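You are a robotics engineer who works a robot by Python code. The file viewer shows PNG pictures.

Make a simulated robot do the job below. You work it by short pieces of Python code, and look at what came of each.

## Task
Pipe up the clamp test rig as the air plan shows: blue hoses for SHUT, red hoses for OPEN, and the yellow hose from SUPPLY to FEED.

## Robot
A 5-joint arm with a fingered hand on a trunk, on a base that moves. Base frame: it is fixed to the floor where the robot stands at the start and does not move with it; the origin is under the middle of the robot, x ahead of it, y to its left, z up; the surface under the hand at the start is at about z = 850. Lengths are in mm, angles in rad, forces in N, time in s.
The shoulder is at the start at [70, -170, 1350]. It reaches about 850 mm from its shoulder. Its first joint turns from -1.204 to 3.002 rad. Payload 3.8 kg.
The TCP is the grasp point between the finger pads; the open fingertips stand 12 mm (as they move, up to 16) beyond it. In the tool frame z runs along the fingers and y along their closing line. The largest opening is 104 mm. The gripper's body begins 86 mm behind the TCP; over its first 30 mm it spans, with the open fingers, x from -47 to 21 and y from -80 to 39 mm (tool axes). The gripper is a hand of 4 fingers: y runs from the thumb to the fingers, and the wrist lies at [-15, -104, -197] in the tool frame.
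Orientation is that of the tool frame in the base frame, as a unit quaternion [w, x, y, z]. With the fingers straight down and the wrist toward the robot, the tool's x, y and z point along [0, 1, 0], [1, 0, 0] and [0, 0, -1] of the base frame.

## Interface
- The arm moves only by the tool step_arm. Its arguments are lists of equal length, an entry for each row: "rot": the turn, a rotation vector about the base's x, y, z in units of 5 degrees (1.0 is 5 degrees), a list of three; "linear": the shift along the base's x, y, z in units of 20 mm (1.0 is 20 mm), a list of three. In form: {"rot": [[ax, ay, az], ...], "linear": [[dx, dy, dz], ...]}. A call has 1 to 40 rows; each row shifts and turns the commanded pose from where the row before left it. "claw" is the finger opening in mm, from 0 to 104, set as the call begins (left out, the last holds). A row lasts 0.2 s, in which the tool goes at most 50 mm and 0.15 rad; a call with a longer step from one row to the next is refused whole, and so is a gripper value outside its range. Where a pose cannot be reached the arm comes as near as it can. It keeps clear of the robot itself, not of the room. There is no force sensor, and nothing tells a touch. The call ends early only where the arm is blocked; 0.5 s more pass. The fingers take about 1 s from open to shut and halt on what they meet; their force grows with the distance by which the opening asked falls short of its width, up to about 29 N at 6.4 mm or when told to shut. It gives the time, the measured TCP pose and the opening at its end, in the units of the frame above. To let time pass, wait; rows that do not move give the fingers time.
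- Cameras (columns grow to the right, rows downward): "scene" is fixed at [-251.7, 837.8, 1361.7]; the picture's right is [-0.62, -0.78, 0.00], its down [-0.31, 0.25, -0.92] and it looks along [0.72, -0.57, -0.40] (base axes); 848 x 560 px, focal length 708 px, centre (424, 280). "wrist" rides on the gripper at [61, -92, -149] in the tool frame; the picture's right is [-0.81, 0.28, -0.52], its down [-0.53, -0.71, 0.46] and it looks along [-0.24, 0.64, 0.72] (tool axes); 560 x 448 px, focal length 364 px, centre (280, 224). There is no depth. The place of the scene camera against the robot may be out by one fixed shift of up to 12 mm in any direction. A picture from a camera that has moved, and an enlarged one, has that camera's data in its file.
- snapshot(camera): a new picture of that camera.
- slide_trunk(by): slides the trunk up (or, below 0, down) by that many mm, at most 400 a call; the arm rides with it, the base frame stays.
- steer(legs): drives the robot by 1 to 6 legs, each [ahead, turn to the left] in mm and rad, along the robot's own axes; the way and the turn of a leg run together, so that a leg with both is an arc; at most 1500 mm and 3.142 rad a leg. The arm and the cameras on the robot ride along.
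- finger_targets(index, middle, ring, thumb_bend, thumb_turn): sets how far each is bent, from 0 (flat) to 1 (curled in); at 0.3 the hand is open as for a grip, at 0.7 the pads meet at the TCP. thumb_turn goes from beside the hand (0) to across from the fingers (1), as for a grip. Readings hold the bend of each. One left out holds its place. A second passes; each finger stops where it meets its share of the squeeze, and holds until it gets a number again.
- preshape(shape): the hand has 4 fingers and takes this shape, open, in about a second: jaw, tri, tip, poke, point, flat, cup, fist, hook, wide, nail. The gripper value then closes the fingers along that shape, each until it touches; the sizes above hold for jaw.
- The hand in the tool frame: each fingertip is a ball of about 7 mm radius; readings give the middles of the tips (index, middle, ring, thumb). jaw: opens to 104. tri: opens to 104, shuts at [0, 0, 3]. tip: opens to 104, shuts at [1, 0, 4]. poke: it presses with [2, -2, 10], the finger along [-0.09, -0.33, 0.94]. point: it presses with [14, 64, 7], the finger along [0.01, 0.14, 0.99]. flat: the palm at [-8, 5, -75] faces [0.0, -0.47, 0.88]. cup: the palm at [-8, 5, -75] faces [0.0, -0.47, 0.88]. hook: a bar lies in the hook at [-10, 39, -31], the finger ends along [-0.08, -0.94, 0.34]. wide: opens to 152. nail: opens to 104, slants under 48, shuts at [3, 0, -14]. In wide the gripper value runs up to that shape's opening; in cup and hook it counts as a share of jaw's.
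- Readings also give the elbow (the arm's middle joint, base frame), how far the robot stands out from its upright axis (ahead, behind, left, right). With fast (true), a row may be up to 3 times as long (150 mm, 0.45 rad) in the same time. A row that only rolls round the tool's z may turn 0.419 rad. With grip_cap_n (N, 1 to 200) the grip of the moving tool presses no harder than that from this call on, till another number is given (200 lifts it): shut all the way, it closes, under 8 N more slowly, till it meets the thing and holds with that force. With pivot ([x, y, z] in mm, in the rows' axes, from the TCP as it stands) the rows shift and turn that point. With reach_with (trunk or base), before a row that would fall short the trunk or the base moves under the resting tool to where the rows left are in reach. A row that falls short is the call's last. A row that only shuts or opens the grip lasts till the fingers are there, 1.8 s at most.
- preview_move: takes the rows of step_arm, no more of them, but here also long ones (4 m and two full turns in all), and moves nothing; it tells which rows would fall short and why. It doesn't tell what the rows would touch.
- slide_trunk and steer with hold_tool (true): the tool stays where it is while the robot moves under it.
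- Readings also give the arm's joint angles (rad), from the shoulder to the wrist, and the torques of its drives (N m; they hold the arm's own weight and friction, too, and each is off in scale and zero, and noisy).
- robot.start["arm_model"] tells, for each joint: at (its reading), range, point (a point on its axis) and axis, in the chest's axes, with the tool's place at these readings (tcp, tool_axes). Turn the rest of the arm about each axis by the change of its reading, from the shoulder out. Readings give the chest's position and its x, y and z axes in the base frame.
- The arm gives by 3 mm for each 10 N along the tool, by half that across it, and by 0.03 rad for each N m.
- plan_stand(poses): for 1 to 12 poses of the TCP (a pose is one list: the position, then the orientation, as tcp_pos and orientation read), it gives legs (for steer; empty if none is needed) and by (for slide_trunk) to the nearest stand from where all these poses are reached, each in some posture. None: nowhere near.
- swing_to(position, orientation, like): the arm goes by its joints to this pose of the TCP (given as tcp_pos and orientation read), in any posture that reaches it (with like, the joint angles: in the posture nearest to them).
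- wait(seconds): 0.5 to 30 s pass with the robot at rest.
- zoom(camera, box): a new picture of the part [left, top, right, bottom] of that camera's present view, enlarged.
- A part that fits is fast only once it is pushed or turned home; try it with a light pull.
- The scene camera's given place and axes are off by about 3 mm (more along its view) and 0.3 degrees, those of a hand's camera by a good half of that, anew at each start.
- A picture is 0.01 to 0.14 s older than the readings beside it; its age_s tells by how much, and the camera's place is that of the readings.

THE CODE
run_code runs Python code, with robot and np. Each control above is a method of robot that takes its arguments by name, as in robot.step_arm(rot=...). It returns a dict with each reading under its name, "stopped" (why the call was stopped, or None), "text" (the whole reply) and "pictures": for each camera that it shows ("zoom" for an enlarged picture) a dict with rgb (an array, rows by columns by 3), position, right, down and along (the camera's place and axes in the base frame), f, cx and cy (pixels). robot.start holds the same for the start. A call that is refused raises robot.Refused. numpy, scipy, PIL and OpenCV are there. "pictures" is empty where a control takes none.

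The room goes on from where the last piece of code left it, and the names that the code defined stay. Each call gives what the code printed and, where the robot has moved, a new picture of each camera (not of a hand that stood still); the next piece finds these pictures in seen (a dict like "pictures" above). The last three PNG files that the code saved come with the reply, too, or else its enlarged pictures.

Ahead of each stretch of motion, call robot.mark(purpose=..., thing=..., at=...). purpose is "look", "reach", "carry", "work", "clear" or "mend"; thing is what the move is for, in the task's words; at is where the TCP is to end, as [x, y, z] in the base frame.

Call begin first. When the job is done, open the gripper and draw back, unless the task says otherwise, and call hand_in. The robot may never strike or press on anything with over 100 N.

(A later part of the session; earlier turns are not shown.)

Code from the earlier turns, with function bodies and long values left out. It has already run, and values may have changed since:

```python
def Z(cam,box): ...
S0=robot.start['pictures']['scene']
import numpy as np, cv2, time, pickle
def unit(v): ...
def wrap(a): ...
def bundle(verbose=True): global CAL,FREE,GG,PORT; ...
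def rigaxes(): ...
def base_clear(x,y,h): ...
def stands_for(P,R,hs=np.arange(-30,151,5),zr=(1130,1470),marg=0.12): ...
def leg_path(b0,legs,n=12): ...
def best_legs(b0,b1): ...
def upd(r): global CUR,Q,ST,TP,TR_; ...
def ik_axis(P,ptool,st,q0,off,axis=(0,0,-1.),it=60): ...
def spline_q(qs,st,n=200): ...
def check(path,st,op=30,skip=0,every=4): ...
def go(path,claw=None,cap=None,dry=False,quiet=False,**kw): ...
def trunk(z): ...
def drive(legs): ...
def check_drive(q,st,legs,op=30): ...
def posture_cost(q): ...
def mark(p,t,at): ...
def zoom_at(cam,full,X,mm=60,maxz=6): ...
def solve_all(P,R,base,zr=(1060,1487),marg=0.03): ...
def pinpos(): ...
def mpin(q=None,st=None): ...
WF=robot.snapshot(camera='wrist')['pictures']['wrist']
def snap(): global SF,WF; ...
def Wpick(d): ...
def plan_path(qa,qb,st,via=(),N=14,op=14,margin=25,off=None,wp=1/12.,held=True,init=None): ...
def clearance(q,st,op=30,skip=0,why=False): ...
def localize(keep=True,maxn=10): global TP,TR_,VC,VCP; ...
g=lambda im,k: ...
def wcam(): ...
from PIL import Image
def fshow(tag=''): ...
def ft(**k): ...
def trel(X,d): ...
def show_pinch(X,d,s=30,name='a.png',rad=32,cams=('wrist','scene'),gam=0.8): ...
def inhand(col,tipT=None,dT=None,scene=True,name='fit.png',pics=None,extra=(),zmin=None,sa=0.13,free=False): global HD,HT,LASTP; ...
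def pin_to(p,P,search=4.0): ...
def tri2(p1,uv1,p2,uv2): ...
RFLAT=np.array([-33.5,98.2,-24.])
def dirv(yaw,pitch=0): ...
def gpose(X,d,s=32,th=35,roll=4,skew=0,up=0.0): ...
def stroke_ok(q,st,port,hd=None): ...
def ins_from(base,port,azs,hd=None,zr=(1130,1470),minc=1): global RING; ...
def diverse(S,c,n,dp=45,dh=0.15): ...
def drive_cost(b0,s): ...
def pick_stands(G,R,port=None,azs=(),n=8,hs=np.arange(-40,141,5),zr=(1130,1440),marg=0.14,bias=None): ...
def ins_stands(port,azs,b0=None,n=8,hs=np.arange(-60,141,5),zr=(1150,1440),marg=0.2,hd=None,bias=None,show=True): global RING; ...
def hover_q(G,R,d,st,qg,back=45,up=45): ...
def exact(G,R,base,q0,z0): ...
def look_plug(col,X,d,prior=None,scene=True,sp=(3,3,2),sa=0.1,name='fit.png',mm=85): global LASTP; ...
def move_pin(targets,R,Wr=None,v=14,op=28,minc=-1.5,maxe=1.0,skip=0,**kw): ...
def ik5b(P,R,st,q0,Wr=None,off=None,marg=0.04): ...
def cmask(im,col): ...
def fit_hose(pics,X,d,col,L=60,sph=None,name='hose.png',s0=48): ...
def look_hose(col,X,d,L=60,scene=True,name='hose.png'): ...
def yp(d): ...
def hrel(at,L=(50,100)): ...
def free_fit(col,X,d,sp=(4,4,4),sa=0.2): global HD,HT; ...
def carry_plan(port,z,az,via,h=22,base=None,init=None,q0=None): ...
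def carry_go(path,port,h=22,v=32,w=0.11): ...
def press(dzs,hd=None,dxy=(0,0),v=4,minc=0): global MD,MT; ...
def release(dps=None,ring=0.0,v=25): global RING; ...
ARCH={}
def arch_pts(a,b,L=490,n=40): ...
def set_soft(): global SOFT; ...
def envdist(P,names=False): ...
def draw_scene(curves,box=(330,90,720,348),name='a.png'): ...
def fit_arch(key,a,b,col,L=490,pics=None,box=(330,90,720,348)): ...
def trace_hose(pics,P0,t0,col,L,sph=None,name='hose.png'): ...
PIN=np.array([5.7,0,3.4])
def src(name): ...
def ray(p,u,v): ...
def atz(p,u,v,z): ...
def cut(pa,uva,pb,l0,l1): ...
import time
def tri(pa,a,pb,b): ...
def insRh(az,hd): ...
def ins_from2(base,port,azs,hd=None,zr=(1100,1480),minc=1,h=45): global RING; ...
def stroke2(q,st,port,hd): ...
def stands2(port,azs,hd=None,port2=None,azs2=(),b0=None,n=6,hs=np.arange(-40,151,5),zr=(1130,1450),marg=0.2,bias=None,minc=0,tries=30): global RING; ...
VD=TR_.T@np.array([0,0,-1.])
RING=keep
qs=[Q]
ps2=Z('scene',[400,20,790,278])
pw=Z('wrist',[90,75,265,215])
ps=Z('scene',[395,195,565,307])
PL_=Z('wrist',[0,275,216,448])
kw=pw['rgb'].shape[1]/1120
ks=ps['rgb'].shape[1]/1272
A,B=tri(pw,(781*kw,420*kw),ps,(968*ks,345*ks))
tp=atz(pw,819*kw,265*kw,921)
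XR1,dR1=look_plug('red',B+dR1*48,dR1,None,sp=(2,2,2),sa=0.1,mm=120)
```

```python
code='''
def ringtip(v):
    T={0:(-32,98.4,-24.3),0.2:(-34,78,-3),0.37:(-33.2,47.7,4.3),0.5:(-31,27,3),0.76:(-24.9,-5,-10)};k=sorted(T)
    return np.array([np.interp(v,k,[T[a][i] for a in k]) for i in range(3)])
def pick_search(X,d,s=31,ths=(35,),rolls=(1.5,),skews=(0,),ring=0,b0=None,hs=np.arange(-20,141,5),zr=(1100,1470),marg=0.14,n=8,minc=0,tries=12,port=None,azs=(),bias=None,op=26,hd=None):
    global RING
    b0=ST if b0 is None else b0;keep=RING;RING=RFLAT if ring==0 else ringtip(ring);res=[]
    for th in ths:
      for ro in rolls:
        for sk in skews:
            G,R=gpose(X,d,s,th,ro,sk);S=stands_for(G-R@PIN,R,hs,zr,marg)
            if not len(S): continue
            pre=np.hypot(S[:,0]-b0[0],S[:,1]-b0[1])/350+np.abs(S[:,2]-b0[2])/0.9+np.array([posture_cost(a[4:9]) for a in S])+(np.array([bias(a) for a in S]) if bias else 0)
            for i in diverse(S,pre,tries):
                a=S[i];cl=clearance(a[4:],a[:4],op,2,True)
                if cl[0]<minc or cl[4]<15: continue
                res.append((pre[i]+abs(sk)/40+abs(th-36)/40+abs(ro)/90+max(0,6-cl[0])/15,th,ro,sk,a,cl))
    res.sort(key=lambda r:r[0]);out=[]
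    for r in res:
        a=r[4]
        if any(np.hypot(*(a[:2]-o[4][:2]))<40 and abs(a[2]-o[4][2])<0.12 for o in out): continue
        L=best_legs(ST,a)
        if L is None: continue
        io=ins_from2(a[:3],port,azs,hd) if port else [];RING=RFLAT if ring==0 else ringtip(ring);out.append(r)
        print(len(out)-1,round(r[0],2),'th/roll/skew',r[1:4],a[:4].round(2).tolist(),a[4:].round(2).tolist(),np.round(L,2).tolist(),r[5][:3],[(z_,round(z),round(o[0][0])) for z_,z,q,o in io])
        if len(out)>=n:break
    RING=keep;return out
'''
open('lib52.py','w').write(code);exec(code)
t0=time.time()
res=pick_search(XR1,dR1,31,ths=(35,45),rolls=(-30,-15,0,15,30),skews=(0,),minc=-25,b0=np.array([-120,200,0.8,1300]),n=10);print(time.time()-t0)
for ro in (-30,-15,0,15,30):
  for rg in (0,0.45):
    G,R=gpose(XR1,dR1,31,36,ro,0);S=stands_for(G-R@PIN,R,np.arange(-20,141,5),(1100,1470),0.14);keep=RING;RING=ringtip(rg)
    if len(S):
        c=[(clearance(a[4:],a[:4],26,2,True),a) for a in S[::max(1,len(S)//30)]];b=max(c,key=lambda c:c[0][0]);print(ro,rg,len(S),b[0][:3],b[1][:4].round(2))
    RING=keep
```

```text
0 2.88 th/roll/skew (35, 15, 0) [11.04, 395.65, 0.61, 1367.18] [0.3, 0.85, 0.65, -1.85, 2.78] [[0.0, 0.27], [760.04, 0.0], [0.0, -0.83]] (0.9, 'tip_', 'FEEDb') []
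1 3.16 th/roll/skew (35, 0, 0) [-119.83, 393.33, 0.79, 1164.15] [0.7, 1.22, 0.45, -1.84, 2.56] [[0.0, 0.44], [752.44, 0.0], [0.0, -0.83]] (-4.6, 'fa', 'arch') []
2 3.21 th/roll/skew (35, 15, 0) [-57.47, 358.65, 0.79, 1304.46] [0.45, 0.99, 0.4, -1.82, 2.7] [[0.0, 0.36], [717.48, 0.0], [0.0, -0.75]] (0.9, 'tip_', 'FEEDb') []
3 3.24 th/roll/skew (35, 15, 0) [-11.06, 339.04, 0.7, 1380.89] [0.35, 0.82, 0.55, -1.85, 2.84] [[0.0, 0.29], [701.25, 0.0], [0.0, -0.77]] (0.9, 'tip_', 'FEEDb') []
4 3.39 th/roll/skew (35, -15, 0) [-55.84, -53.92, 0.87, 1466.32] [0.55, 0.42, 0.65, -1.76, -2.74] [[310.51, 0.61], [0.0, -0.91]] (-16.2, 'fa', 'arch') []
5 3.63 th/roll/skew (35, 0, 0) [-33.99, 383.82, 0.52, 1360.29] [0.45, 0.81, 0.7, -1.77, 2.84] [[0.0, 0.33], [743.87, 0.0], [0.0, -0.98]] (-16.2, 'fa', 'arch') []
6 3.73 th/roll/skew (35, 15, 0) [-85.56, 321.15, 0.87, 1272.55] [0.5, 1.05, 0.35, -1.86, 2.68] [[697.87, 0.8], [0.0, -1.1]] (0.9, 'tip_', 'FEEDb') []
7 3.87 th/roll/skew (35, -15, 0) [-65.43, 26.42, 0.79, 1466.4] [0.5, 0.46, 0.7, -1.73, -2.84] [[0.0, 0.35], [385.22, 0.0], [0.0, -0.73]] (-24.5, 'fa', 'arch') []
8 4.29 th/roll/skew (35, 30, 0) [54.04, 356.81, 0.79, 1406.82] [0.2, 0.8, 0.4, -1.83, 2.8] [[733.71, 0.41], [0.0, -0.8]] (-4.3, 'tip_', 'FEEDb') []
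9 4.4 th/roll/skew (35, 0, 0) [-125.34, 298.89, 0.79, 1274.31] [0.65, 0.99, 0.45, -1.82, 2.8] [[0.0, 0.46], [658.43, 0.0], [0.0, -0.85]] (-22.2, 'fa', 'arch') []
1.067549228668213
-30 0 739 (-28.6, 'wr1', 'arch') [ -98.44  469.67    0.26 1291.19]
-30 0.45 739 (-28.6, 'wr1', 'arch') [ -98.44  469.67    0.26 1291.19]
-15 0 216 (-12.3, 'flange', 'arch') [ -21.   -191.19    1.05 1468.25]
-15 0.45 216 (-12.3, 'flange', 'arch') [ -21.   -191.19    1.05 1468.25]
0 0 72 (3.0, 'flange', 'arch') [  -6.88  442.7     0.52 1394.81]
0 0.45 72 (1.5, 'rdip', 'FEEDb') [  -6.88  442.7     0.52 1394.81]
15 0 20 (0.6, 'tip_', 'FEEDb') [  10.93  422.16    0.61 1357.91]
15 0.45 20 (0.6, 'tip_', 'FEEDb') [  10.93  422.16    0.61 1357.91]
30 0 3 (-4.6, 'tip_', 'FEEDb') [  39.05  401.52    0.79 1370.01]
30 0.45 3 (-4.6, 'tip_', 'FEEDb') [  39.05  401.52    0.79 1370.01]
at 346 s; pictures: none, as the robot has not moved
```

```python
t0=time.time()
print('R1 from here');res=pick_search(XR1,dR1,31,ths=(30,38,46),rolls=(-30,-15,0,15),skews=(-20,-10,10,20),minc=-6,n=6)
print('R1 from left');res2=pick_search(XR1,dR1,31,ths=(30,38,46),rolls=(-15,0,8,15),skews=(-20,-10,0),minc=-1,b0=np.array([-130,430,0.5,1300]),n=6,port='V4O',azs=(-70,-80,-90))
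print(time.time()-t0)
r2=atz(pw,700*kw,355*kw,912);print(r2.round(1))
d2=unit([-0.3,-0.55,-0.78]);XR2,dR2=look_plug('red',r2+d2*48,d2,None,scene=False,sp=(3,3,5),sa=0.25,mm=120)
```

```text
R1 from here
0 1.74 th/roll/skew (30, -30, 10) [-0.85, -236.67, 0.87, 1466.55] [0.6, 0.17, 0.8, -1.71, -2.37] [[0.0, -0.11], [148.12, -0.19]] (4.9, 'mpip', 'FEEDb') []
1 1.94 th/roll/skew (30, -30, 10) [-34.7, -169.87, 0.79, 1463.08] [0.6, 0.21, 0.8, -1.69, -2.49] [[195.65, 0.28], [0.0, -0.66]] (4.9, 'mpip', 'FEEDb') []
2 1.97 th/roll/skew (30, -30, 10) [-44.83, -246.92, 0.87, 1414.6] [0.75, 0.21, 0.7, -1.75, -2.42] [[118.45, 0.11], [0.0, -0.4]] (4.9, 'mpip', 'FEEDb') []
3 2.19 th/roll/skew (30, -30, 10) [-59.59, -100.64, 0.7, 1459.29] [0.6, 0.25, 0.8, -1.68, -2.6] [[0.0, 0.3], [258.91, 0.0], [0.0, -0.77]] (4.9, 'mpip', 'FEEDb') []
4 2.22 th/roll/skew (30, -30, 10) [-81.43, -171.37, 0.79, 1409.88] [0.75, 0.26, 0.7, -1.74, -2.55] [[0.0, 0.38], [186.97, 0.0], [0.0, -0.77]] (4.9, 'mpip', 'FEEDb') []
5 2.22 th/roll/skew (30, -30, 20) [13.46, -212.46, 0.7, 1467.67] [0.65, 0.05, 0.75, -1.69, -2.33] [[177.09, -0.39], [0.0, -0.08]] (7.6, 'mpip', 'FEEDb') []
R1 from left
0 2.11 th/roll/skew (30, 15, -10) [-0.16, 369.07, 0.61, 1404.72] [0.3, 0.8, 0.65, -1.76, 2.66] [[0.0, 0.28], [732.3, 0.0], [0.0, -0.84]] (1.1, 'tip_', 'FEEDb') []
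1 2.4 th/roll/skew (38, 8, 0) [-65.42, 377.5, 0.7, 1301.62] [0.45, 0.96, 0.55, -1.82, 2.77] [[0.0, 0.37], [736.06, 0.0], [0.0, -0.85]] (3.0, 'fa', 'arch') []
2 2.7 th/roll/skew (30, 15, -10) [44.33, 382.02, 0.61, 1468.09] [0.25, 0.73, 0.5, -1.57, 2.73] [[0.0, 0.23], [751.54, 0.0], [0.0, -0.79]] (1.1, 'tip_', 'FEEDb') []
3 3.1 th/roll/skew (30, 8, 0) [-13.15, 322.66, 0.61, 1406.63] [0.45, 0.74, 0.55, -1.79, 2.84] [[0.0, 0.29], [684.74, 0.0], [0.0, -0.85]] (-0.6, 'fa', 'arch') []
4 4.17 th/roll/skew (38, 15, 0) [-77.92, 315.82, 0.87, 1303.42] [0.45, 1.0, 0.35, -1.82, 2.77] [[691.39, 0.78], [0.0, -1.08]] (-0.0, 'tip_', 'FEEDb') []
9.534181594848633
[590.7 -54.8 912. ]
fit n [60] err 0.06 tip [569.8, -73.3, 831.7] yaw -125.8 pitch -58.6
  theta 62.3 side 68.8 {'i': [563.9, 87.6, 267.0], 'm': [595.1, 101.2, 296.2], 'r': [581.8, 83.5, 304.0], 't': [576.7, 86.3, 268.0]} op 0.2
at 346 s; pictures: fit.png
```

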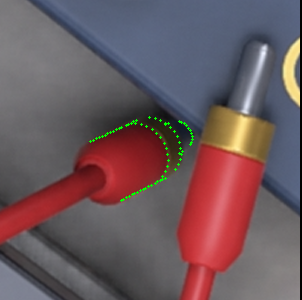

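```python
fit_arch('a','V4S','C2S','blue',pics=[Z('scene',[440,110,700,322-40+40]),Z('wrist',[140,165,290,285])])
print(ARCH['a'][::5].round().tolist())
res2=pick_search(XR1,dR1,32,ths=(32,36,40),rolls=(4,8,12),skews=(-8,-4,0),minc=1,b0=np.array([-80,430,0.55,1300]),n=8,tries=8,port='V4O',azs=(-70,-80,-90,-100),hs=np.arange(10,61,2.5))
```

```text
arch a cost 5.9 apex [ 446.   44. 1153.]
[[559.0, 57.0, 957.0], [546.0, 53.0, 1012.0], [518.0, 48.0, 1067.0], [489.0, 44.0, 1113.0], [463.0, 42.0, 1144.0], [442.0, 45.0, 1153.0], [426.0, 54.0, 1138.0], [411.0, 70.0, 1102.0], [397.0, 93.0, 1048.0], [385.0, 116.0, 987.0]]
0 1.32 th/roll/skew (32, 4, -8) [5.02, 391.39, 0.48, 1413.87] [0.3, 0.75, 0.8, -1.7, 2.76] [[0.0, 0.28], [755.07, 0.0], [0.0, -0.97]] (3.6, 'fa', 'arch') []
1 1.55 th/roll/skew (32, 4, 0) [-38.59, 385.11, 0.57, 1343.72] [0.5, 0.85, 0.6, -1.79, 2.75] [[0.0, 0.34], [744.85, 0.0], [0.0, -0.94]] (7.5, 'tip_', 'FEEDb') [(-100, 1336, 4)]
2 1.96 th/roll/skew (32, 4, -4) [-98.58, 370.75, 0.7, 1269.11] [0.6, 1.01, 0.5, -1.79, 2.61] [[0.0, 0.42], [729.17, 0.0], [0.0, -0.89]] (6.9, 'tip_', 'FEEDb') [(-100, 1372, 14)]
3 2.2 th/roll/skew (32, 12, -4) [44.61, 370.11, 0.57, 1450.83] [0.25, 0.71, 0.65, -1.71, 2.84] [[0.0, 0.22], [739.85, 0.0], [0.0, -0.83]] (2.4, 'tip_', 'FEEDb') []
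4 2.81 th/roll/skew (32, 12, 0) [8.89, 334.8, 0.61, 1406.11] [0.35, 0.75, 0.65, -1.86, 2.86] [[707.63, 0.53], [0.0, -1.09]] (3.0, 'tip_', 'FEEDb') []
5 2.9 th/roll/skew (32, 12, -4) [-29.51, 303.61, 0.7, 1399.03] [0.4, 0.78, 0.55, -1.81, 2.82] [[675.35, 0.63], [0.0, -1.1]] (2.4, 'tip_', 'FEEDb') []
6 3.14 th/roll/skew (40, 8, 0) [-106.04, 336.87, 0.83, 1261.46] [0.5, 1.05, 0.45, -1.83, 2.77] [[0.0, 0.43], [695.49, 0.0], [0.0, -0.77]] (2.9, 'tip_', 'FEEDb') []
7 4.42 th/roll/skew (32, 8, 0) [-88.65, 248.69, 0.83, 1340.78] [0.6, 0.88, 0.35, -1.82, 2.84] [[0.0, 0.4], [607.0, 0.0], [0.0, -0.75]] (2.3, 'fa', 'arch') []
at 346 s; pictures: 855_zoom.png, 856_zoom.png
```

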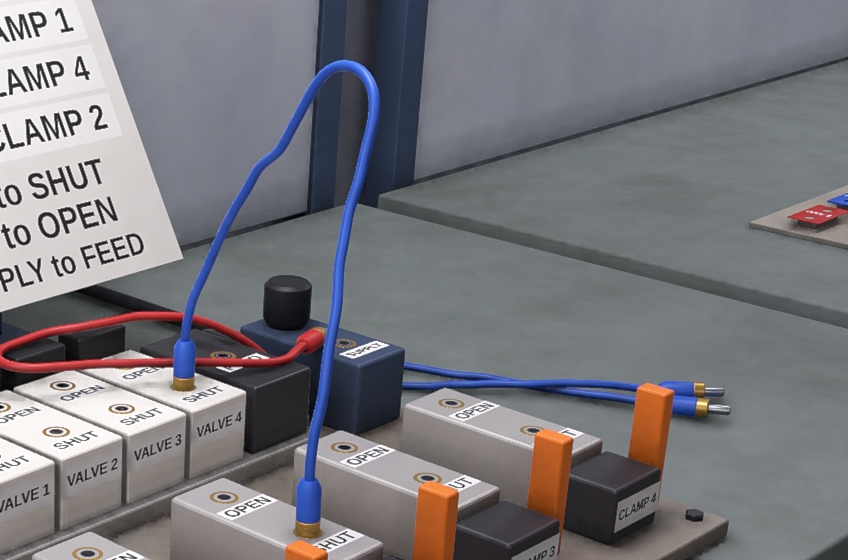

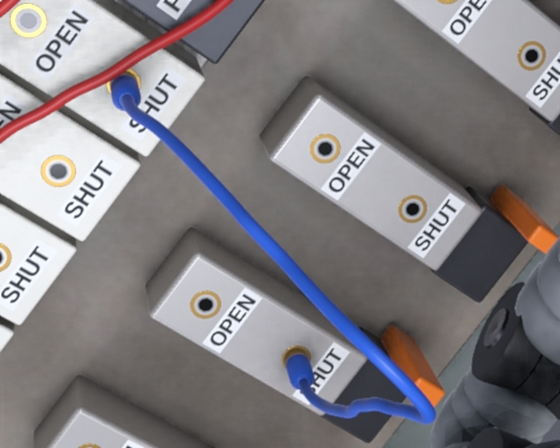

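```python
code='''
def biarc(b0,b1,sg=1):
    """two arcs from b0 to b1 (both ahead, or both back)"""
    p0,p1=np.array(b0[:2]),np.array(b1[:2]);t0=sg*np.array([np.cos(b0[2]),np.sin(b0[2])]);t1=sg*np.array([np.cos(b1[2]),np.sin(b1[2])]);v=p1-p0;t=t0+t1;den=2*(1-t0@t1)
    d=(v@v)/(4*v@t1) if den<1e-6 else (-(v@t)+np.sqrt((v@t)**2+den*(v@v)))/den
    pm=(p0+p1+d*(t0-t1))/2;legs=[];h=b0[2]
    for a,b in ((p0,pm),(pm,p1)):
        w=(b-a)*sg;tt=2*wrap(np.arctan2(w[1],w[0])-h);legs.append([float(sg*np.linalg.norm(w)/np.sinc(tt/2/np.pi)),float(tt)]);h+=tt
    return legs
def ik_chain(targets,vd,st,q0,off,axis=(0,0,-1.),maxe=1.0,maxa=2.0):
    qs=[q0]
    for P in targets:
        q,e,a=ik_axis(np.array(P,float),vd,st,qs[-1],off,axis);qs.append(q)
        if e>maxe or a>maxa: raise RuntimeError(f'out of reach {np.round(P)} {e:.1f} {a:.1f}: not moved')
    return qs
'''
open('lib53.py','w').write(code);exec(code)
RING=RFLAT
for b in [(-75,378,0.64),(-70,390,0.62),(-85,385,0.66),(-60,380,0.62),(-80,400,0.62),(-90,410,0.62)]:
    o=[]
    for th,ro,sk in ((34,4,0),(36,4,-4),(36,6,-2),(38,4,-5)):
        G,R=gpose(XR1,dR1,32,th,ro,sk)
        o+=[((th,ro,sk),round(z),q.round(2).tolist(),clearance(q,np.r_[b,z],26,2,True)[:2]) for q,z in solve_all(G-R@PIN,R,np.array(b),(1100,1480),0.1)]
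    print(b,base_clear(*b).round(),o,[(a,round(z),round(o_[0][0])) for a,z,q,o_ in ins_from2(np.array(b),'V4O',[-80,-90,-100])],[(a,round(z),round(o_[0][0])) for a,z,q,o_ in ins_from2(np.array(b),'C2O',[-50,-60,-70,-80,-90,-100])])
```

```text
(-75, 378, 0.64) 134.0 [((34, 4, 0), 1276, [0.55, 0.96, 0.62, -1.88, 2.7], (-1.6, 'fa')), ((36, 4, -4), 1315, [0.47, 0.92, 0.61, -1.77, 2.74], (3.3, 'flange')), ((38, 4, -5), 1320, [0.43, 0.91, 0.66, -1.76, 2.77], (-2.0, 'flange'))] [(-100, 1356, 15)] []
(-70, 390, 0.62) 121.0 [((34, 4, 0), 1269, [0.54, 0.97, 0.65, -1.89, 2.68], (-2.0, 'fa')), ((36, 4, -4), 1311, [0.47, 0.93, 0.64, -1.77, 2.72], (3.3, 'flange')), ((38, 4, -5), 1316, [0.42, 0.92, 0.68, -1.76, 2.76], (-2.0, 'flange'))] [(-100, 1357, 14)] []
(-85, 385, 0.66) 139.0 [((36, 4, -4), 1293, [0.51, 0.97, 0.58, -1.77, 2.7], (3.3, 'flange')), ((38, 4, -5), 1302, [0.46, 0.95, 0.61, -1.75, 2.74], (-2.0, 'flange'))] [(-100, 1369, 14)] []
(-60, 380, 0.62) 119.0 [((34, 4, 0), 1316, [0.52, 0.91, 0.58, -1.81, 2.75], (6.5, 'mdip')), ((36, 4, -4), 1343, [0.44, 0.88, 0.61, -1.73, 2.77], (3.3, 'flange')), ((36, 6, -2), 1303, [0.45, 0.92, 0.7, -1.87, 2.74], (-3.3, 'fa')), ((38, 4, -5), 1345, [0.39, 0.88, 0.67, -1.73, 2.8], (-2.0, 'flange'))] [(-100, 1355, 13)] []
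(-80, 400, 0.62) 124.0 [((36, 4, -4), 1266, [0.5, 0.98, 0.68, -1.84, 2.66], (-1.2, 'fa')), ((38, 4, -5), 1277, [0.46, 0.97, 0.71, -1.81, 2.7], (-2.0, 'flange'))] [(-100, 1358, 15)] []
(-90, 410, 0.62) 126.0 [] [(-90, 1394, 10), (-100, 1358, 15)] []
at 346 s; pictures: none, as the robot has not moved
```

```python
b=np.array([-62,380,0.62]);G,R=gpose(XR1,dR1,32,34,4,0);qg,zg=solve_all(G-R@PIN,R,b,(1100,1480),0.1)[0]
stg=np.r_[b,zg];qh,e,er=ik5b(G+[14,22,12],R,stg,qg,None,PIN);print(zg,qg.round(2),qh.round(2),e,er.round(1))
L=biarc(ST,b);print(np.round(L,2),best_legs(ST,b))
for legs in (L,best_legs(ST,b)):
    p=leg_path(ST,legs,10)
    print([ (mpin(qh,np.r_[a[:3],ST[3]]).round().tolist(),clearance(qh,np.r_[a[:3],ST[3]],26,0,True)[:3]) for a in p[::3]]);check_drive(qh,ST,legs)
print(mpin(qh,ST))
```

```text
1309.1529708222322 [ 0.52  0.92  0.59 -1.82  2.74] [ 0.54  0.91  0.67 -1.88  2.75] 0.012281162974426831 [-0.9  1.4 -0.8]
[[427.57   0.98]
 [370.43  -1.54]] [[0, np.float64(0.36752538762198483)], [np.float64(738.6581685732582), 0], [0, np.float64(-0.919653750707251)]]
[([688.0, -382.0, 1110.0], (222.3, 'cam', 'wall')), ([694.0, -33.0, 1110.0], (102.9, 'fa', 'arch')), ([597.0, 303.0, 1110.0], (156.7, 'rtip', 'arch')), ([407.0, 597.0, 1110.0], (251.2, 'ttip', 'table')), ([465.0, 583.0, 1110.0], (251.2, 'ttip', 'table')), ([602.0, 369.0, 1110.0], (189.8, 'ttip', 'sign')), ([630.0, 117.0, 1110.0], (41.9, 'rtip', 'arch'))]
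drive: arm clear 18 base clear 46.0 end [-62.   380.     0.62] tcp [ 683. -379. 1111.] [ 320.  678. 1111.] [ 581.  -40. 1111.]
[([688.0, -382.0, 1110.0], (222.3, 'cam', 'wall')), ([686.0, -297.0, 1110.0], (197.3, 'cam', 'sign')), ([675.0, -213.0, 1110.0], (155.3, 'ttip', 'sign')), ([654.0, -130.0, 1110.0], (116.0, 'wrist', 'arch')), ([650.0, 45.0, 1110.0], (81.2, 'rmcp', 'arch')), ([657.0, 266.0, 1110.0], (128.9, 'ttip', 'sign')), ([664.0, 488.0, 1110.0], (202.3, 'itip', 'sign')), ([689.0, 567.0, 1110.0], (199.2, 'cam', 'wall')), ([711.0, 356.0, 1110.0], (95.5, 'ttip', 'sign')), ([676.0, 146.0, 1110.0], (89.6, 'rtip', 'arch')), ([584.0, -46.0, 1110.0], (54.0, 'rpip', 'arch'))]
drive: arm clear 32 base clear 24.0 end [-62.   380.     0.62] tcp [ 683. -379. 1111.] [ 651.  268. 1111.] [ 581.  -40. 1111.]
[ 688.46 -382.45 1110.43]
at 346 s; pictures: none, as the robot has not moved
```

```python
qd,e,er=ik5b(G+[14,32,75],R,stg,qh,None,PIN);print(qd.round(2),e,er.round(1))
path=plan_path(Q,qd,ST,via=[(640,-230,1330)],op=26,held=False,margin=60);c=check(path,ST,26)
check_drive(qd,ST,L)
assert c[0]>40 and c[1]>40
mark('mend','red hose',G)
ft(index=0.6,thumb_bend=0.6,thumb_turn=0.965,ring=0)
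go(path,v=48,w=0.145)
drive(L);fshow()
```

```text
[ 0.92  0.99  0.37 -1.97  2.61] 0.030929140951152383 [-16.4   0.4  10.2]
path: min clear (177.7, 'cam', 'wall') at 0.96 self 201 z 1175.0 1472.0 len 656.0
drive: arm clear 47 base clear 46.0 end [-62.   380.     0.62] tcp [ 679. -370. 1175.] [ 310.  680. 1175.] [ 582.  -30. 1175.]
{'index': 0.6, 'thumb_bend': 0.6, 'thumb_turn': 0.965, 'ring': 0} t 347.5 fingers op 26.9 bend [0.6, 0.86, 0.43, 0.6, 0.99] [[6.4, 19.7, 4.3], [-8.8, -14.2, -29.8], [-27.5, 42.4, 2.1], [4.9, -21.3, 3.1]] 
t 360.3 stopped None tcp [676.6, -369.1, 1174.3] op 27.0 st [-84.9, -358.5, 1.172, 1483.9] q [0.92, 0.99, 0.38, -1.97, 2.61] model-meas [1.9, -0.3, 1.5] 0.14
   joints allow a turn about the tool's z of : [0.0, 0.0]
   rows 60 end err [-1.6, -0.8, 0.2] [0.04, 0.29, 0.06]
t 367.4 stopped None tcp [579.2, -38.9, 1172.7] op 27.0 st [-60.8, 375.2, 0.613, 1481.8] q [0.92, 0.99, 0.37, -1.97, 2.61] model-meas [1.3, 0.4, 0.2] 0.11
   cut short : leg 2
 t 367.4 fingers op 27.0 bend [0.6, 0.86, 0.0, 0.54, 0.99] [[6.4, 19.7, 4.3], [-8.8, -14.2, -29.8], [-31.8, 98.6, -23.5], [4.9, -21.3, 3.1]]
at 367 s; pictures: scene, wrist
```

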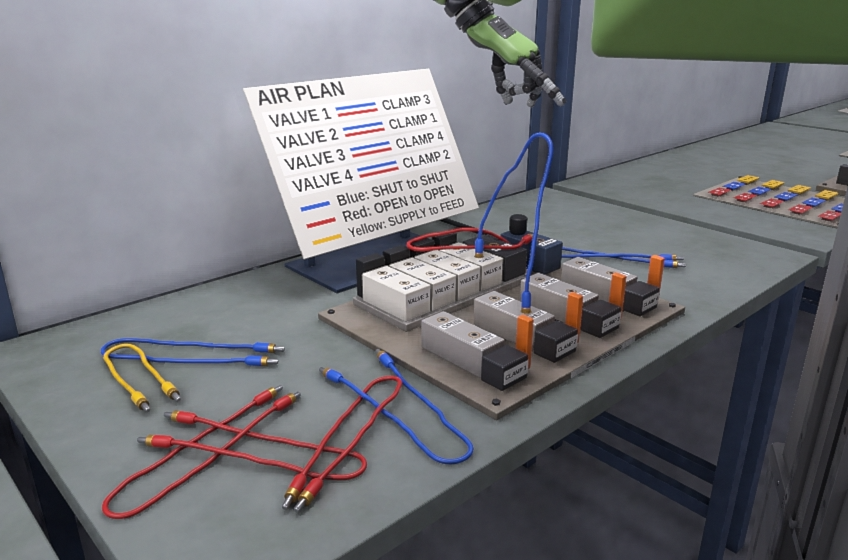

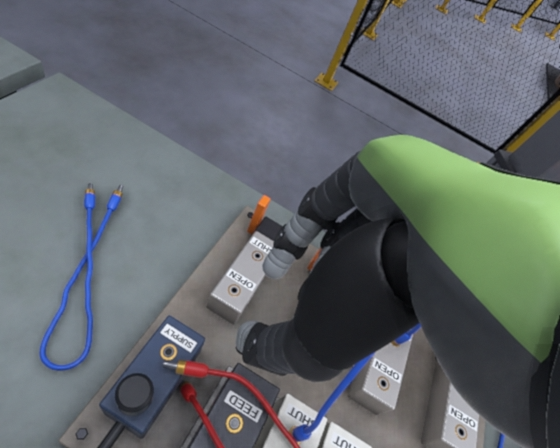

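```python
print(CUR['text'][:700])
pw=zoom_at('wrist',wcam(),PORT['SUP']+[0,40,0],150)
for n in ('SUP','FEED'): print(n,pin_to(pw,PORT[n])[1])
XR1,dR1=look_plug('red',XR1,dR1,None,sp=(1.5,1.5,1.5),sa=0.05,mm=100)
for th,ro,sk in ((34,4,0),(36,4,-3)):
    G,R=gpose(XR1,dR1,32,th,ro,sk);print([(round(z),q.round(2).tolist(),clearance(q,np.r_[ST[:3],z],26,2,True)[:3]) for q,z in solve_all(G-R@PIN,R,ST,(1100,1480),0.1)])
```

```text
t: 367.4
tcp_pos: [579.2, -38.9, 1172.7]
orientation: [0.068, 0.779, -0.613, 0.11]
opening: 27.0
shape: fingers
bend: [0.6, 0.86, 0.0, 0.54, 0.99]
fingertips: [[6.4, 19.7, 4.3], [-8.8, -14.2, -29.8], [-31.8, 98.6, -23.5], [4.9, -21.3, 3.1]]
joint angles: [0.922, 0.99, 0.0, 0.374, 0.0, -1.969, 2.608]
joint torques: [7.65, 11.73, -0.75, 4.74, -0.13, -0.26, 0.06]
elbow: [393.2, 140.4, 1394.3]
trunk travel left (down, up): [-935.0, 5.0]
robot x, y, heading: [-60.0, 370.7, 0.612]
stands out: [465.0, 272.0, 309.0, 782.0]
chest position: [-60.8, 375.2, 1481.8]
chest axes: [[0.8178, 0.5756, -0.0001], [-0.5756, 0.8178, 0.0005], [0.0004, -0.0004, 1.0]]
cut short: leg 2
SUP [-0.92  1.1   0.59]
FEED [-0.89  0.96  0.59]
fit n [47, 40] err 0.09 tip [582.3, -98.9, 921.1] yaw -65.8 pitch -6.1
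  theta 21.3 side -10.2 {'i': [78.6, -13.0, 241.1], 'm': [98.7, -51.1, 267.4], 'r': [137.5, 56.6, 253.1], 't': [73.1, -53.7, 241.7]} op 27.0
[(1320, [0.55, 0.9, 0.55, -1.8, 2.71], (6.8, 'fa', 'arch'))]
[(1343, [0.49, 0.88, 0.58, -1.73, 2.74], (8.0, 'tip_', 'FEEDb'))]
at 367 s; pictures: fit.png
```

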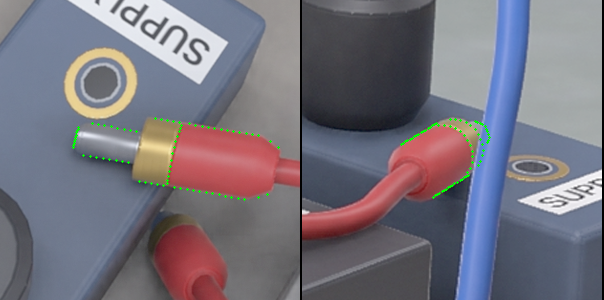

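```python
G,R=gpose(XR1,dR1,32,36,4,-3);qg,zg=solve_all(G-R@PIN,R,ST,(1100,1480),0.1)[0];stg=np.r_[ST[:3],zg]
qh,e,er=ik5b(G+[3,8,26],R,stg,qg,None,PIN);print(qh.round(2),e,er.round(1))
print('trunk first',[clearance(Q,np.r_[ST[:3],z],26,0,True)[:3] for z in np.linspace(ST[3],zg,5)]);check(spline_q([Q,qh],stg),stg,26)
print('arm first',[clearance(qh,np.r_[ST[:3],z],26,0,True)[:3] for z in np.linspace(ST[3],zg,7)]);check(spline_q([Q,qh],ST),ST,26)
```

```text
[ 0.48  0.89  0.67 -1.84  2.72] 0.008583320625427769 [ 0.7 -0.9  0.6]
trunk first [(67.3, 'rtip', 'arch'), (56.8, 'rtip', 'arch'), (50.7, 'rdip', 'arch'), (44.4, 'rpip', 'arch'), (38.3, 'rmcp', 'arch')]
path: min clear (10.8, 'palm2', 'arch') at 1.0 self 202 z 951.0 1034.0 len 87.0
arm first [(47.8, 'rmcp', 'arch'), (41.0, 'rmcp', 'arch'), (34.0, 'palm1', 'arch'), (27.1, 'palm1', 'arch'), (22.3, 'palm1', 'arch'), (17.6, 'palm2', 'arch'), (10.8, 'palm2', 'arch')]
path: min clear (47.8, 'rmcp', 'arch') at 1.0 self 202 z 1089.0 1173.0 len 87.0
at 367 s; pictures: none, as the robot has not moved
```

```python
mark('reach','red hose',G)
trunk(zg)
qh,e,er=ik5b(G+[3,8,26]+mpin()-pinpos(),R,ST,qg,None,PIN);assert e<1
path=spline_q([Q,qh],ST);assert check(path,ST,26)[0]>5
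go(path,v=26)
XR1,dR1=look_plug('red',XR1,dR1,None,sp=(1.5,1.5,1.5),sa=0.05,mm=90)
```

```text
t 369.6 stopped None tcp [580.9, -38.8, 1036.8] op 27.0 st [-61.7, 376.2, 0.613, 1344.7] q [0.92, 0.99, 0.37, -1.97, 2.61] model-meas [-1.7, 0.7, -0.6] 0.17
path: min clear (9.0, 'palm2', 'arch') at 1.0 self 202 z 950.0 1036.0 len 90.0
t 371.3 stopped None tcp [567.9, -54.7, 948.9] op 27.0 st [-61.4, 376.0, 0.613, 1344.7] q [0.48, 0.89, 0.67, -1.84, 2.72] model-meas [-0.4, -0.9, 1.2] 0.09
   joints allow a turn about the tool's z of : [0.349, 0.0]
   rows 7 end err [-1.3, 1.3, -1.8] [-0.08, 0.13, 0.18]
fit n [52, 31] err 0.11 tip [582.9, -96.9, 921.3] yaw -64.6 pitch -5.0
  theta 35.0 side 1.4 {'i': [38.6, 17.1, 24.1], 'm': [71.4, -16.0, 43.3], 'r': [83.9, 97.1, 24.9], 't': [41.5, -23.8, 24.2]} op 27.0
at 371 s; pictures: scene, wrist, fit.png
```

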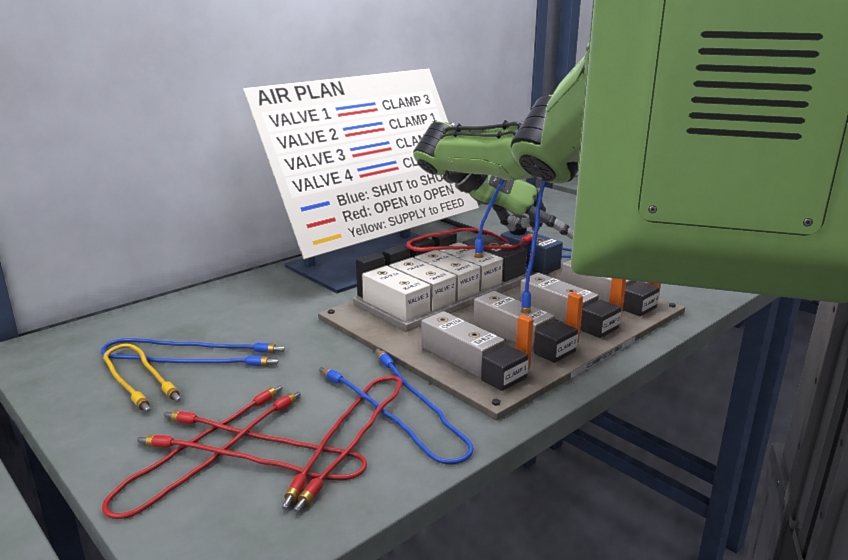

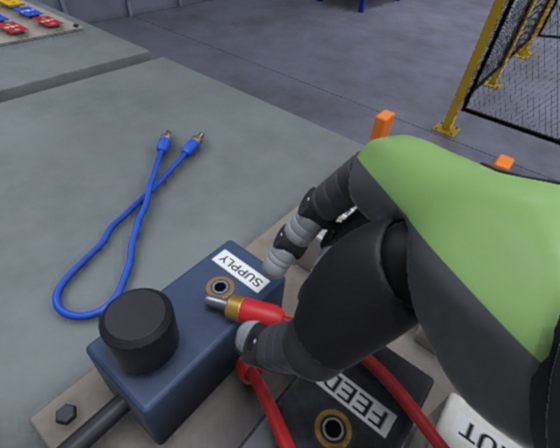

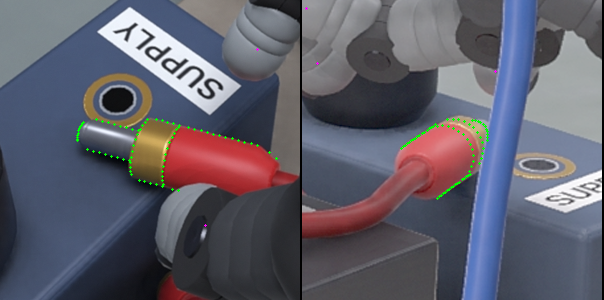

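```python
G,R=gpose(XR1,dR1,32,36,4,-1);G[2]-=0.3
move_pin([G+[0.5,1,10],G],R,Wr=Wpick(dR1),v=10,skip=2)
trel(XR1,dR1)
show_pinch(XR1,dR1,32,rad=36)
```

```text
end err 0.0 [-1.  -0.1 -0.9] [('itip', 'SUPb', 2.6), ('flange', 'arch', 7.6), ('tip_', 'FEEDb', 7.8)]
path: min clear (7.6, 'flange', 'arch') at 1.0 self 199 z 925.0 950.0 len 27.0
t 372.5 stopped None tcp [566.0, -63.7, 924.6] op 27.0 st [-61.4, 376.2, 0.613, 1344.7] q [0.48, 0.87, 0.58, -1.73, 2.75] model-meas [0.2, 1.0, 0.5] 0.22
   joints allow a turn about the tool's z of : [0.175, 0.0]
   rows 4 end err [-0.1, -1.5, 0.7] [-0.11, -0.23, -0.41]
  theta 35.2 side 1.5 {'i': [29.2, 20.5, 0.2], 'm': [62.1, -12.5, 19.3], 'r': [74.3, 100.7, 0.9], 't': [32.2, -20.4, 0.3]} op 27.0
at 372 s; pictures: scene, wrist, a.png
```

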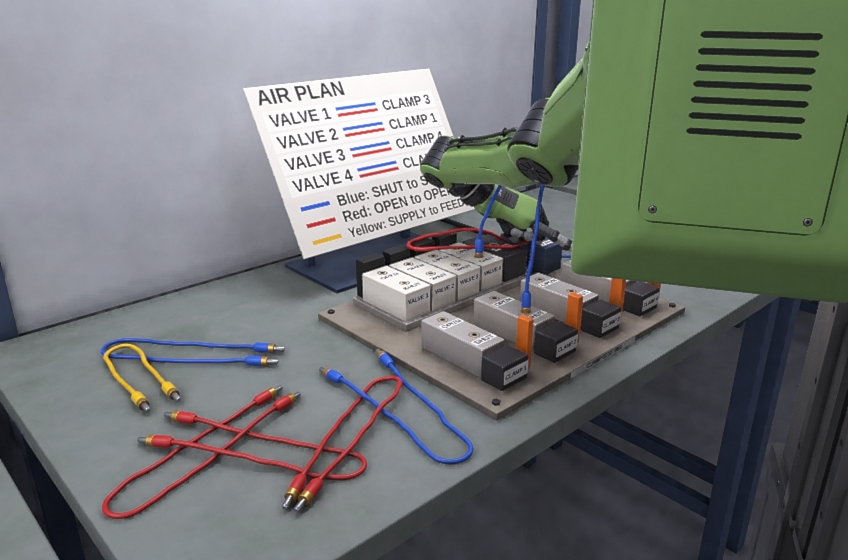

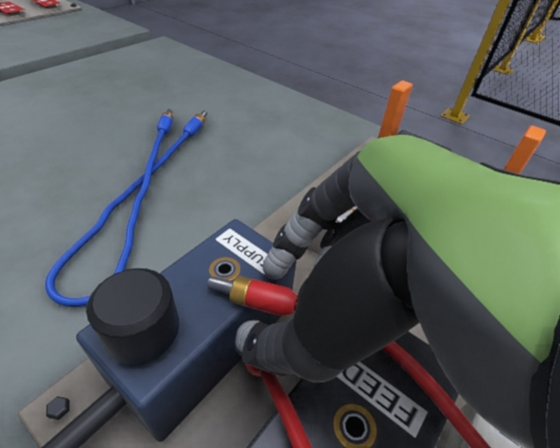

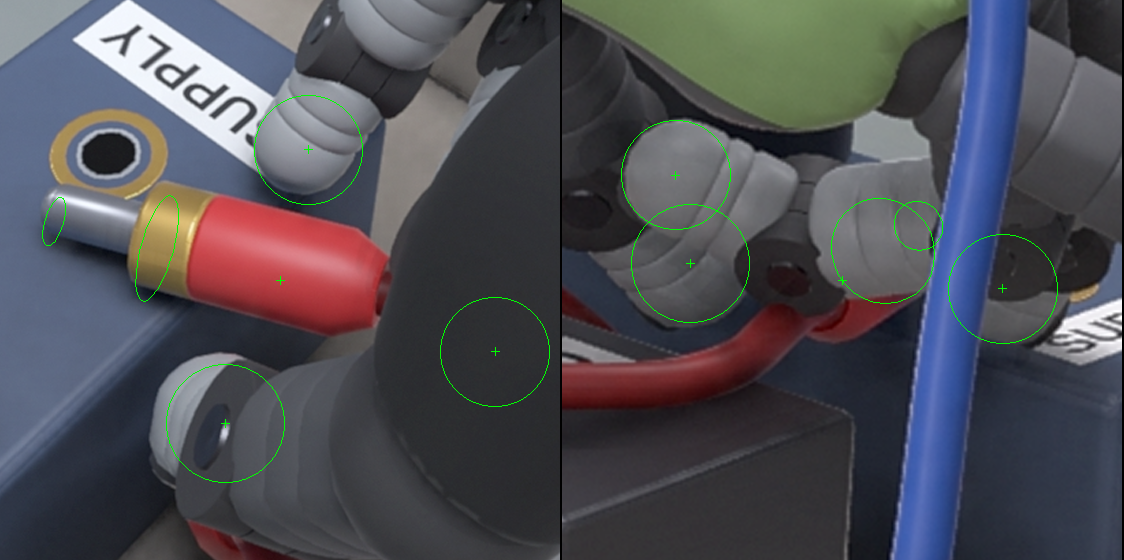

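```python
ft(index=0.685,thumb_bend=0.685,thumb_turn=0.96)
HT=TR_.T@(XR1-TP);HD=TR_.T@dR1
X,d=inhand('red',scene=False)
```

```text
{'index': 0.685, 'thumb_bend': 0.685, 'thumb_turn': 0.96} t 373.7 fingers op 8.7 bend [0.65, 0.86, 0.0, 0.67, 1.0] [[3.8, 12.3, 4.7], [-8.8, -14.2, -29.8], [-31.8, 98.6, -23.5], [3.9, -11.3, 2.9]] 
t 373.7 n [52] tip [581.6, -96.6, 925.6] yaw/pitch -63 -7.0 | theta 37.2 side -0.0 op 8.7 s/y/deep {'i': [30.0, 9.6, 5.8], 'm': [60.9, -18.1, -12.3], 'r': [75.4, 95.6, -0.5], 't': [31.0, -14.1, 5.8]}
at 375 s; pictures: scene, wrist, fit.png
```

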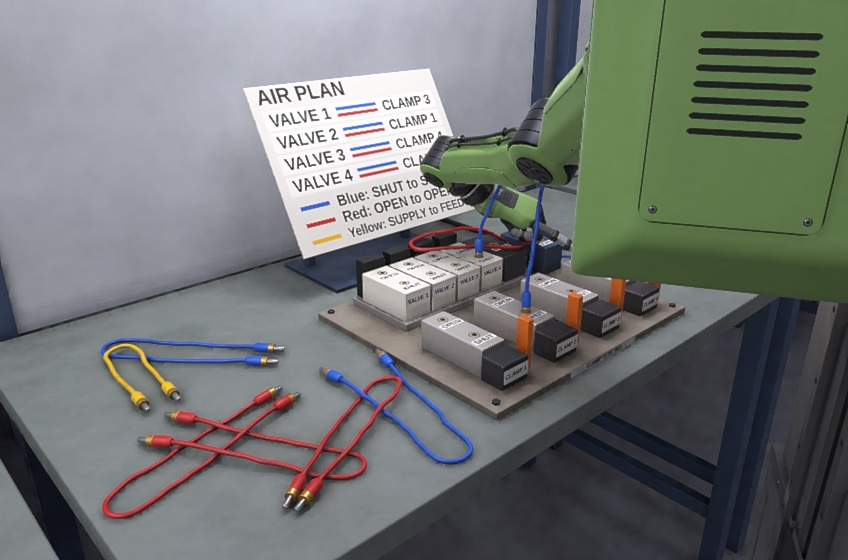

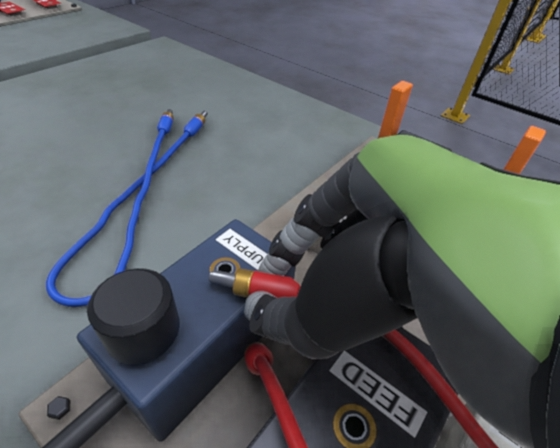

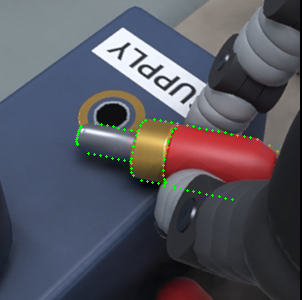

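```python
X,d=inhand('red',scene=True)
show_pinch(X,d,31,rad=36)
print(TP,pinpos())
```

```text
t 373.7 n [44, 2] tip [580.9, -97.4, 925.8] yaw/pitch -63 -6.1 | theta 36.3 side -0.1 op 8.7 s/y/deep {'i': [30.6, 8.5, 5.6], 'm': [61.1, -19.2, -13.0], 'r': [76.1, 94.5, -1.6], 't': [31.5, -15.1, 5.6]}
[567.6 -63.  924.9] [570.65 -68.89 924.83]
at 375 s; pictures: fit.png, a.png
```

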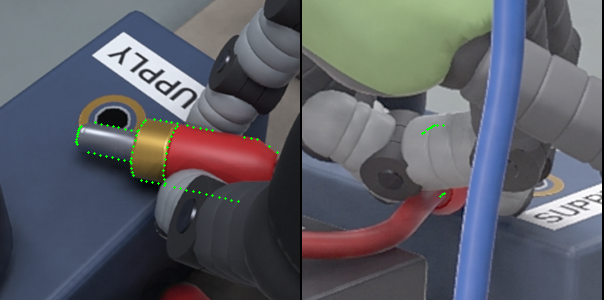

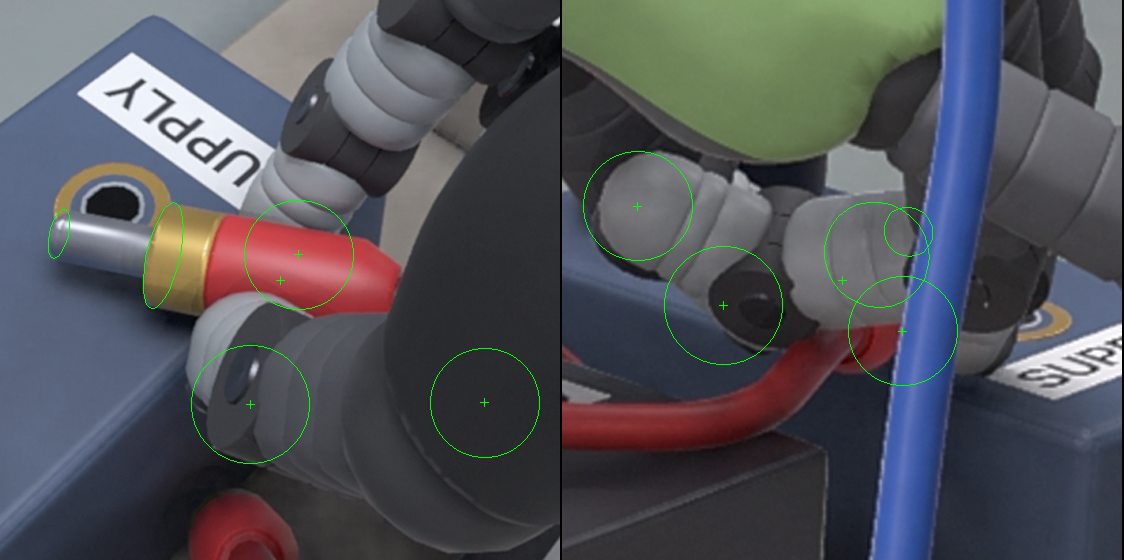

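```python
r=upd(robot.wait(seconds=0.5));fshow()
X,d=inhand('red',scene=False)
show_pinch(X,d,31,rad=36)
```

```text
t 375.2 fingers op 8.7 bend [0.61, 0.86, 0.0, 0.69, 0.99] [[6.8, 17.1, 4.8], [-8.8, -14.2, -29.8], [-31.8, 98.6, -23.5], [6.9, -7.7, 2.1]] 
t 375.2 n [47] tip [579.7, -99.6, 922.8] yaw/pitch -61 -4.0 | theta 33.9 side -2.2 op 8.7 s/y/deep {'i': [31.6, 11.6, -0.1], 'm': [62.7, -22.6, -17.0], 'r': [82.5, 90.7, -9.4], 't': [32.1, -13.4, -0.1]}
at 375 s; pictures: scene, wrist, fit.png, a.png
```

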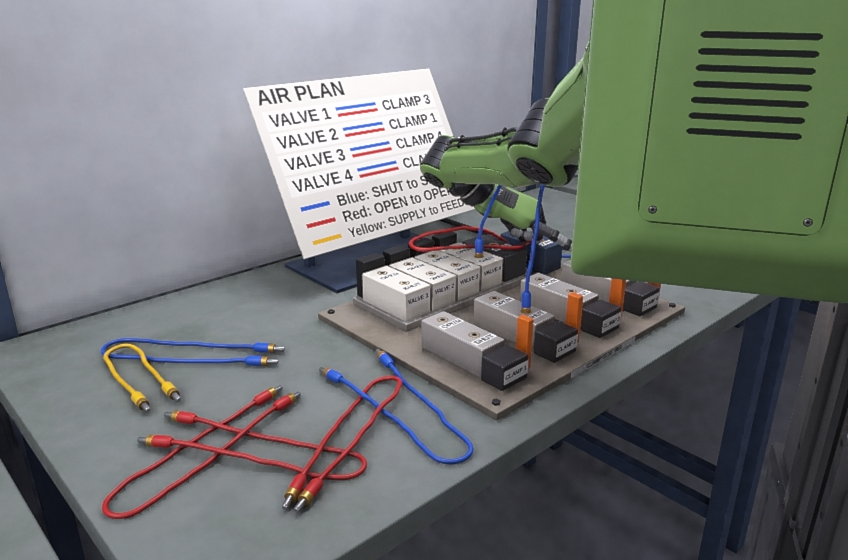

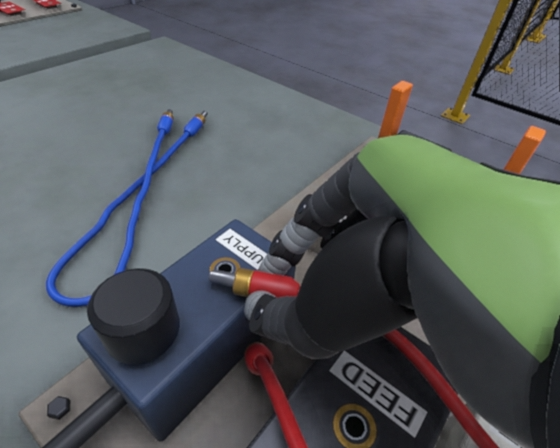

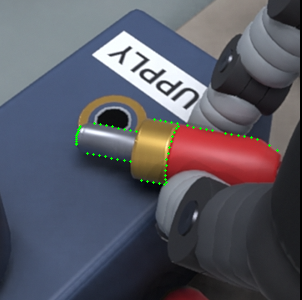

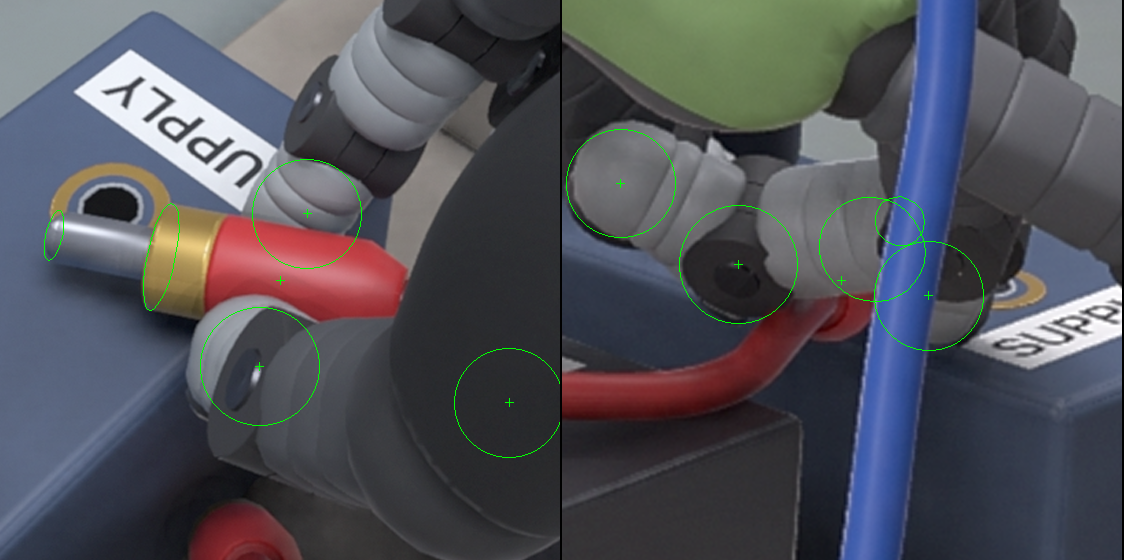

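```python
mark('carry','red hose',PORT['V4O']+[0,0,55])
P0=pinpos()
move_pin([P0+[1,0,14],P0+[4,2,32]],TR_,Wr=Wpick(dR1),v=14,skip=3,op=9)
ft(ring=0.79);ft(ring=0.79);upd(robot.wait(seconds=0.5));fshow()
RING=np.array(CUR['fingertips'][2])
X,d=inhand('red')
ps=zoom_at('scene',S0,pinpos()+[0,25,5],90);Image.fromarray(g(ps['rgb'],0.8)).save('s.png')
```

```text
end err 0.1 [1.9 0.3 1.3] [('fa', 'arch', 11.7), ('palm2', 'arch', 13.1), ('fa', 'arch', 18.5)]
path: min clear (7.6, 'flange', 'arch') at 0.0 self 199 z 926.0 957.0 len 32.0
t 376.8 stopped None tcp [571.1, -62.2, 955.7] op 8.7 st [-61.2, 376.1, 0.613, 1344.7] q [0.47, 0.9, 0.68, -1.84, 2.75] model-meas [-0.7, 1.3, 0.2] 0.14
   joints allow a turn about the tool's z of : [0.0, 0.0]
   rows 5 end err [1.4, -1.8, -0.5] [0.31, 0.17, 0.3]
{'ring': 0.79} t 378.4 fingers op 8.7 bend [0.59, 0.86, 0.37, 0.76, 0.99] [[6.1, 19.1, 6.3], [-8.8, -14.2, -29.8], [-33.4, 47.4, 3.7], [5.5, -3.9, 1.4]] 
{'ring': 0.79} t 379.5 fingers op 9.2 bend [0.58, 0.86, 0.73, 0.68, 0.98] [[7.4, 17.5, 7.0], [-8.8, -14.2, -29.8], [-27.2, 1.8, -5.9], [8.4, -5.9, 0.6]] 
 t 380.4 fingers op 7.4 bend [0.59, 0.86, 0.74, 0.68, 0.98] [[6.5, 16.2, 6.8], [-8.8, -14.2, -29.8], [-25.5, -1.9, -6.7], [7.6, -5.1, 0.0]] 
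t 380.4 n [43, 2] tip [575.4, -102.6, 964.1] yaw/pitch -79 22.8 | theta 9.1 side 15.2 op 7.4 s/y/deep {'i': [29.0, 8.7, -4.9], 'm': [57.1, -24.6, -29.3], 'r': [66.3, -2.0, -10.0], 't': [34.6, -12.9, -4.9]}
at 383 s; pictures: scene, wrist, fit.png, s.png
```

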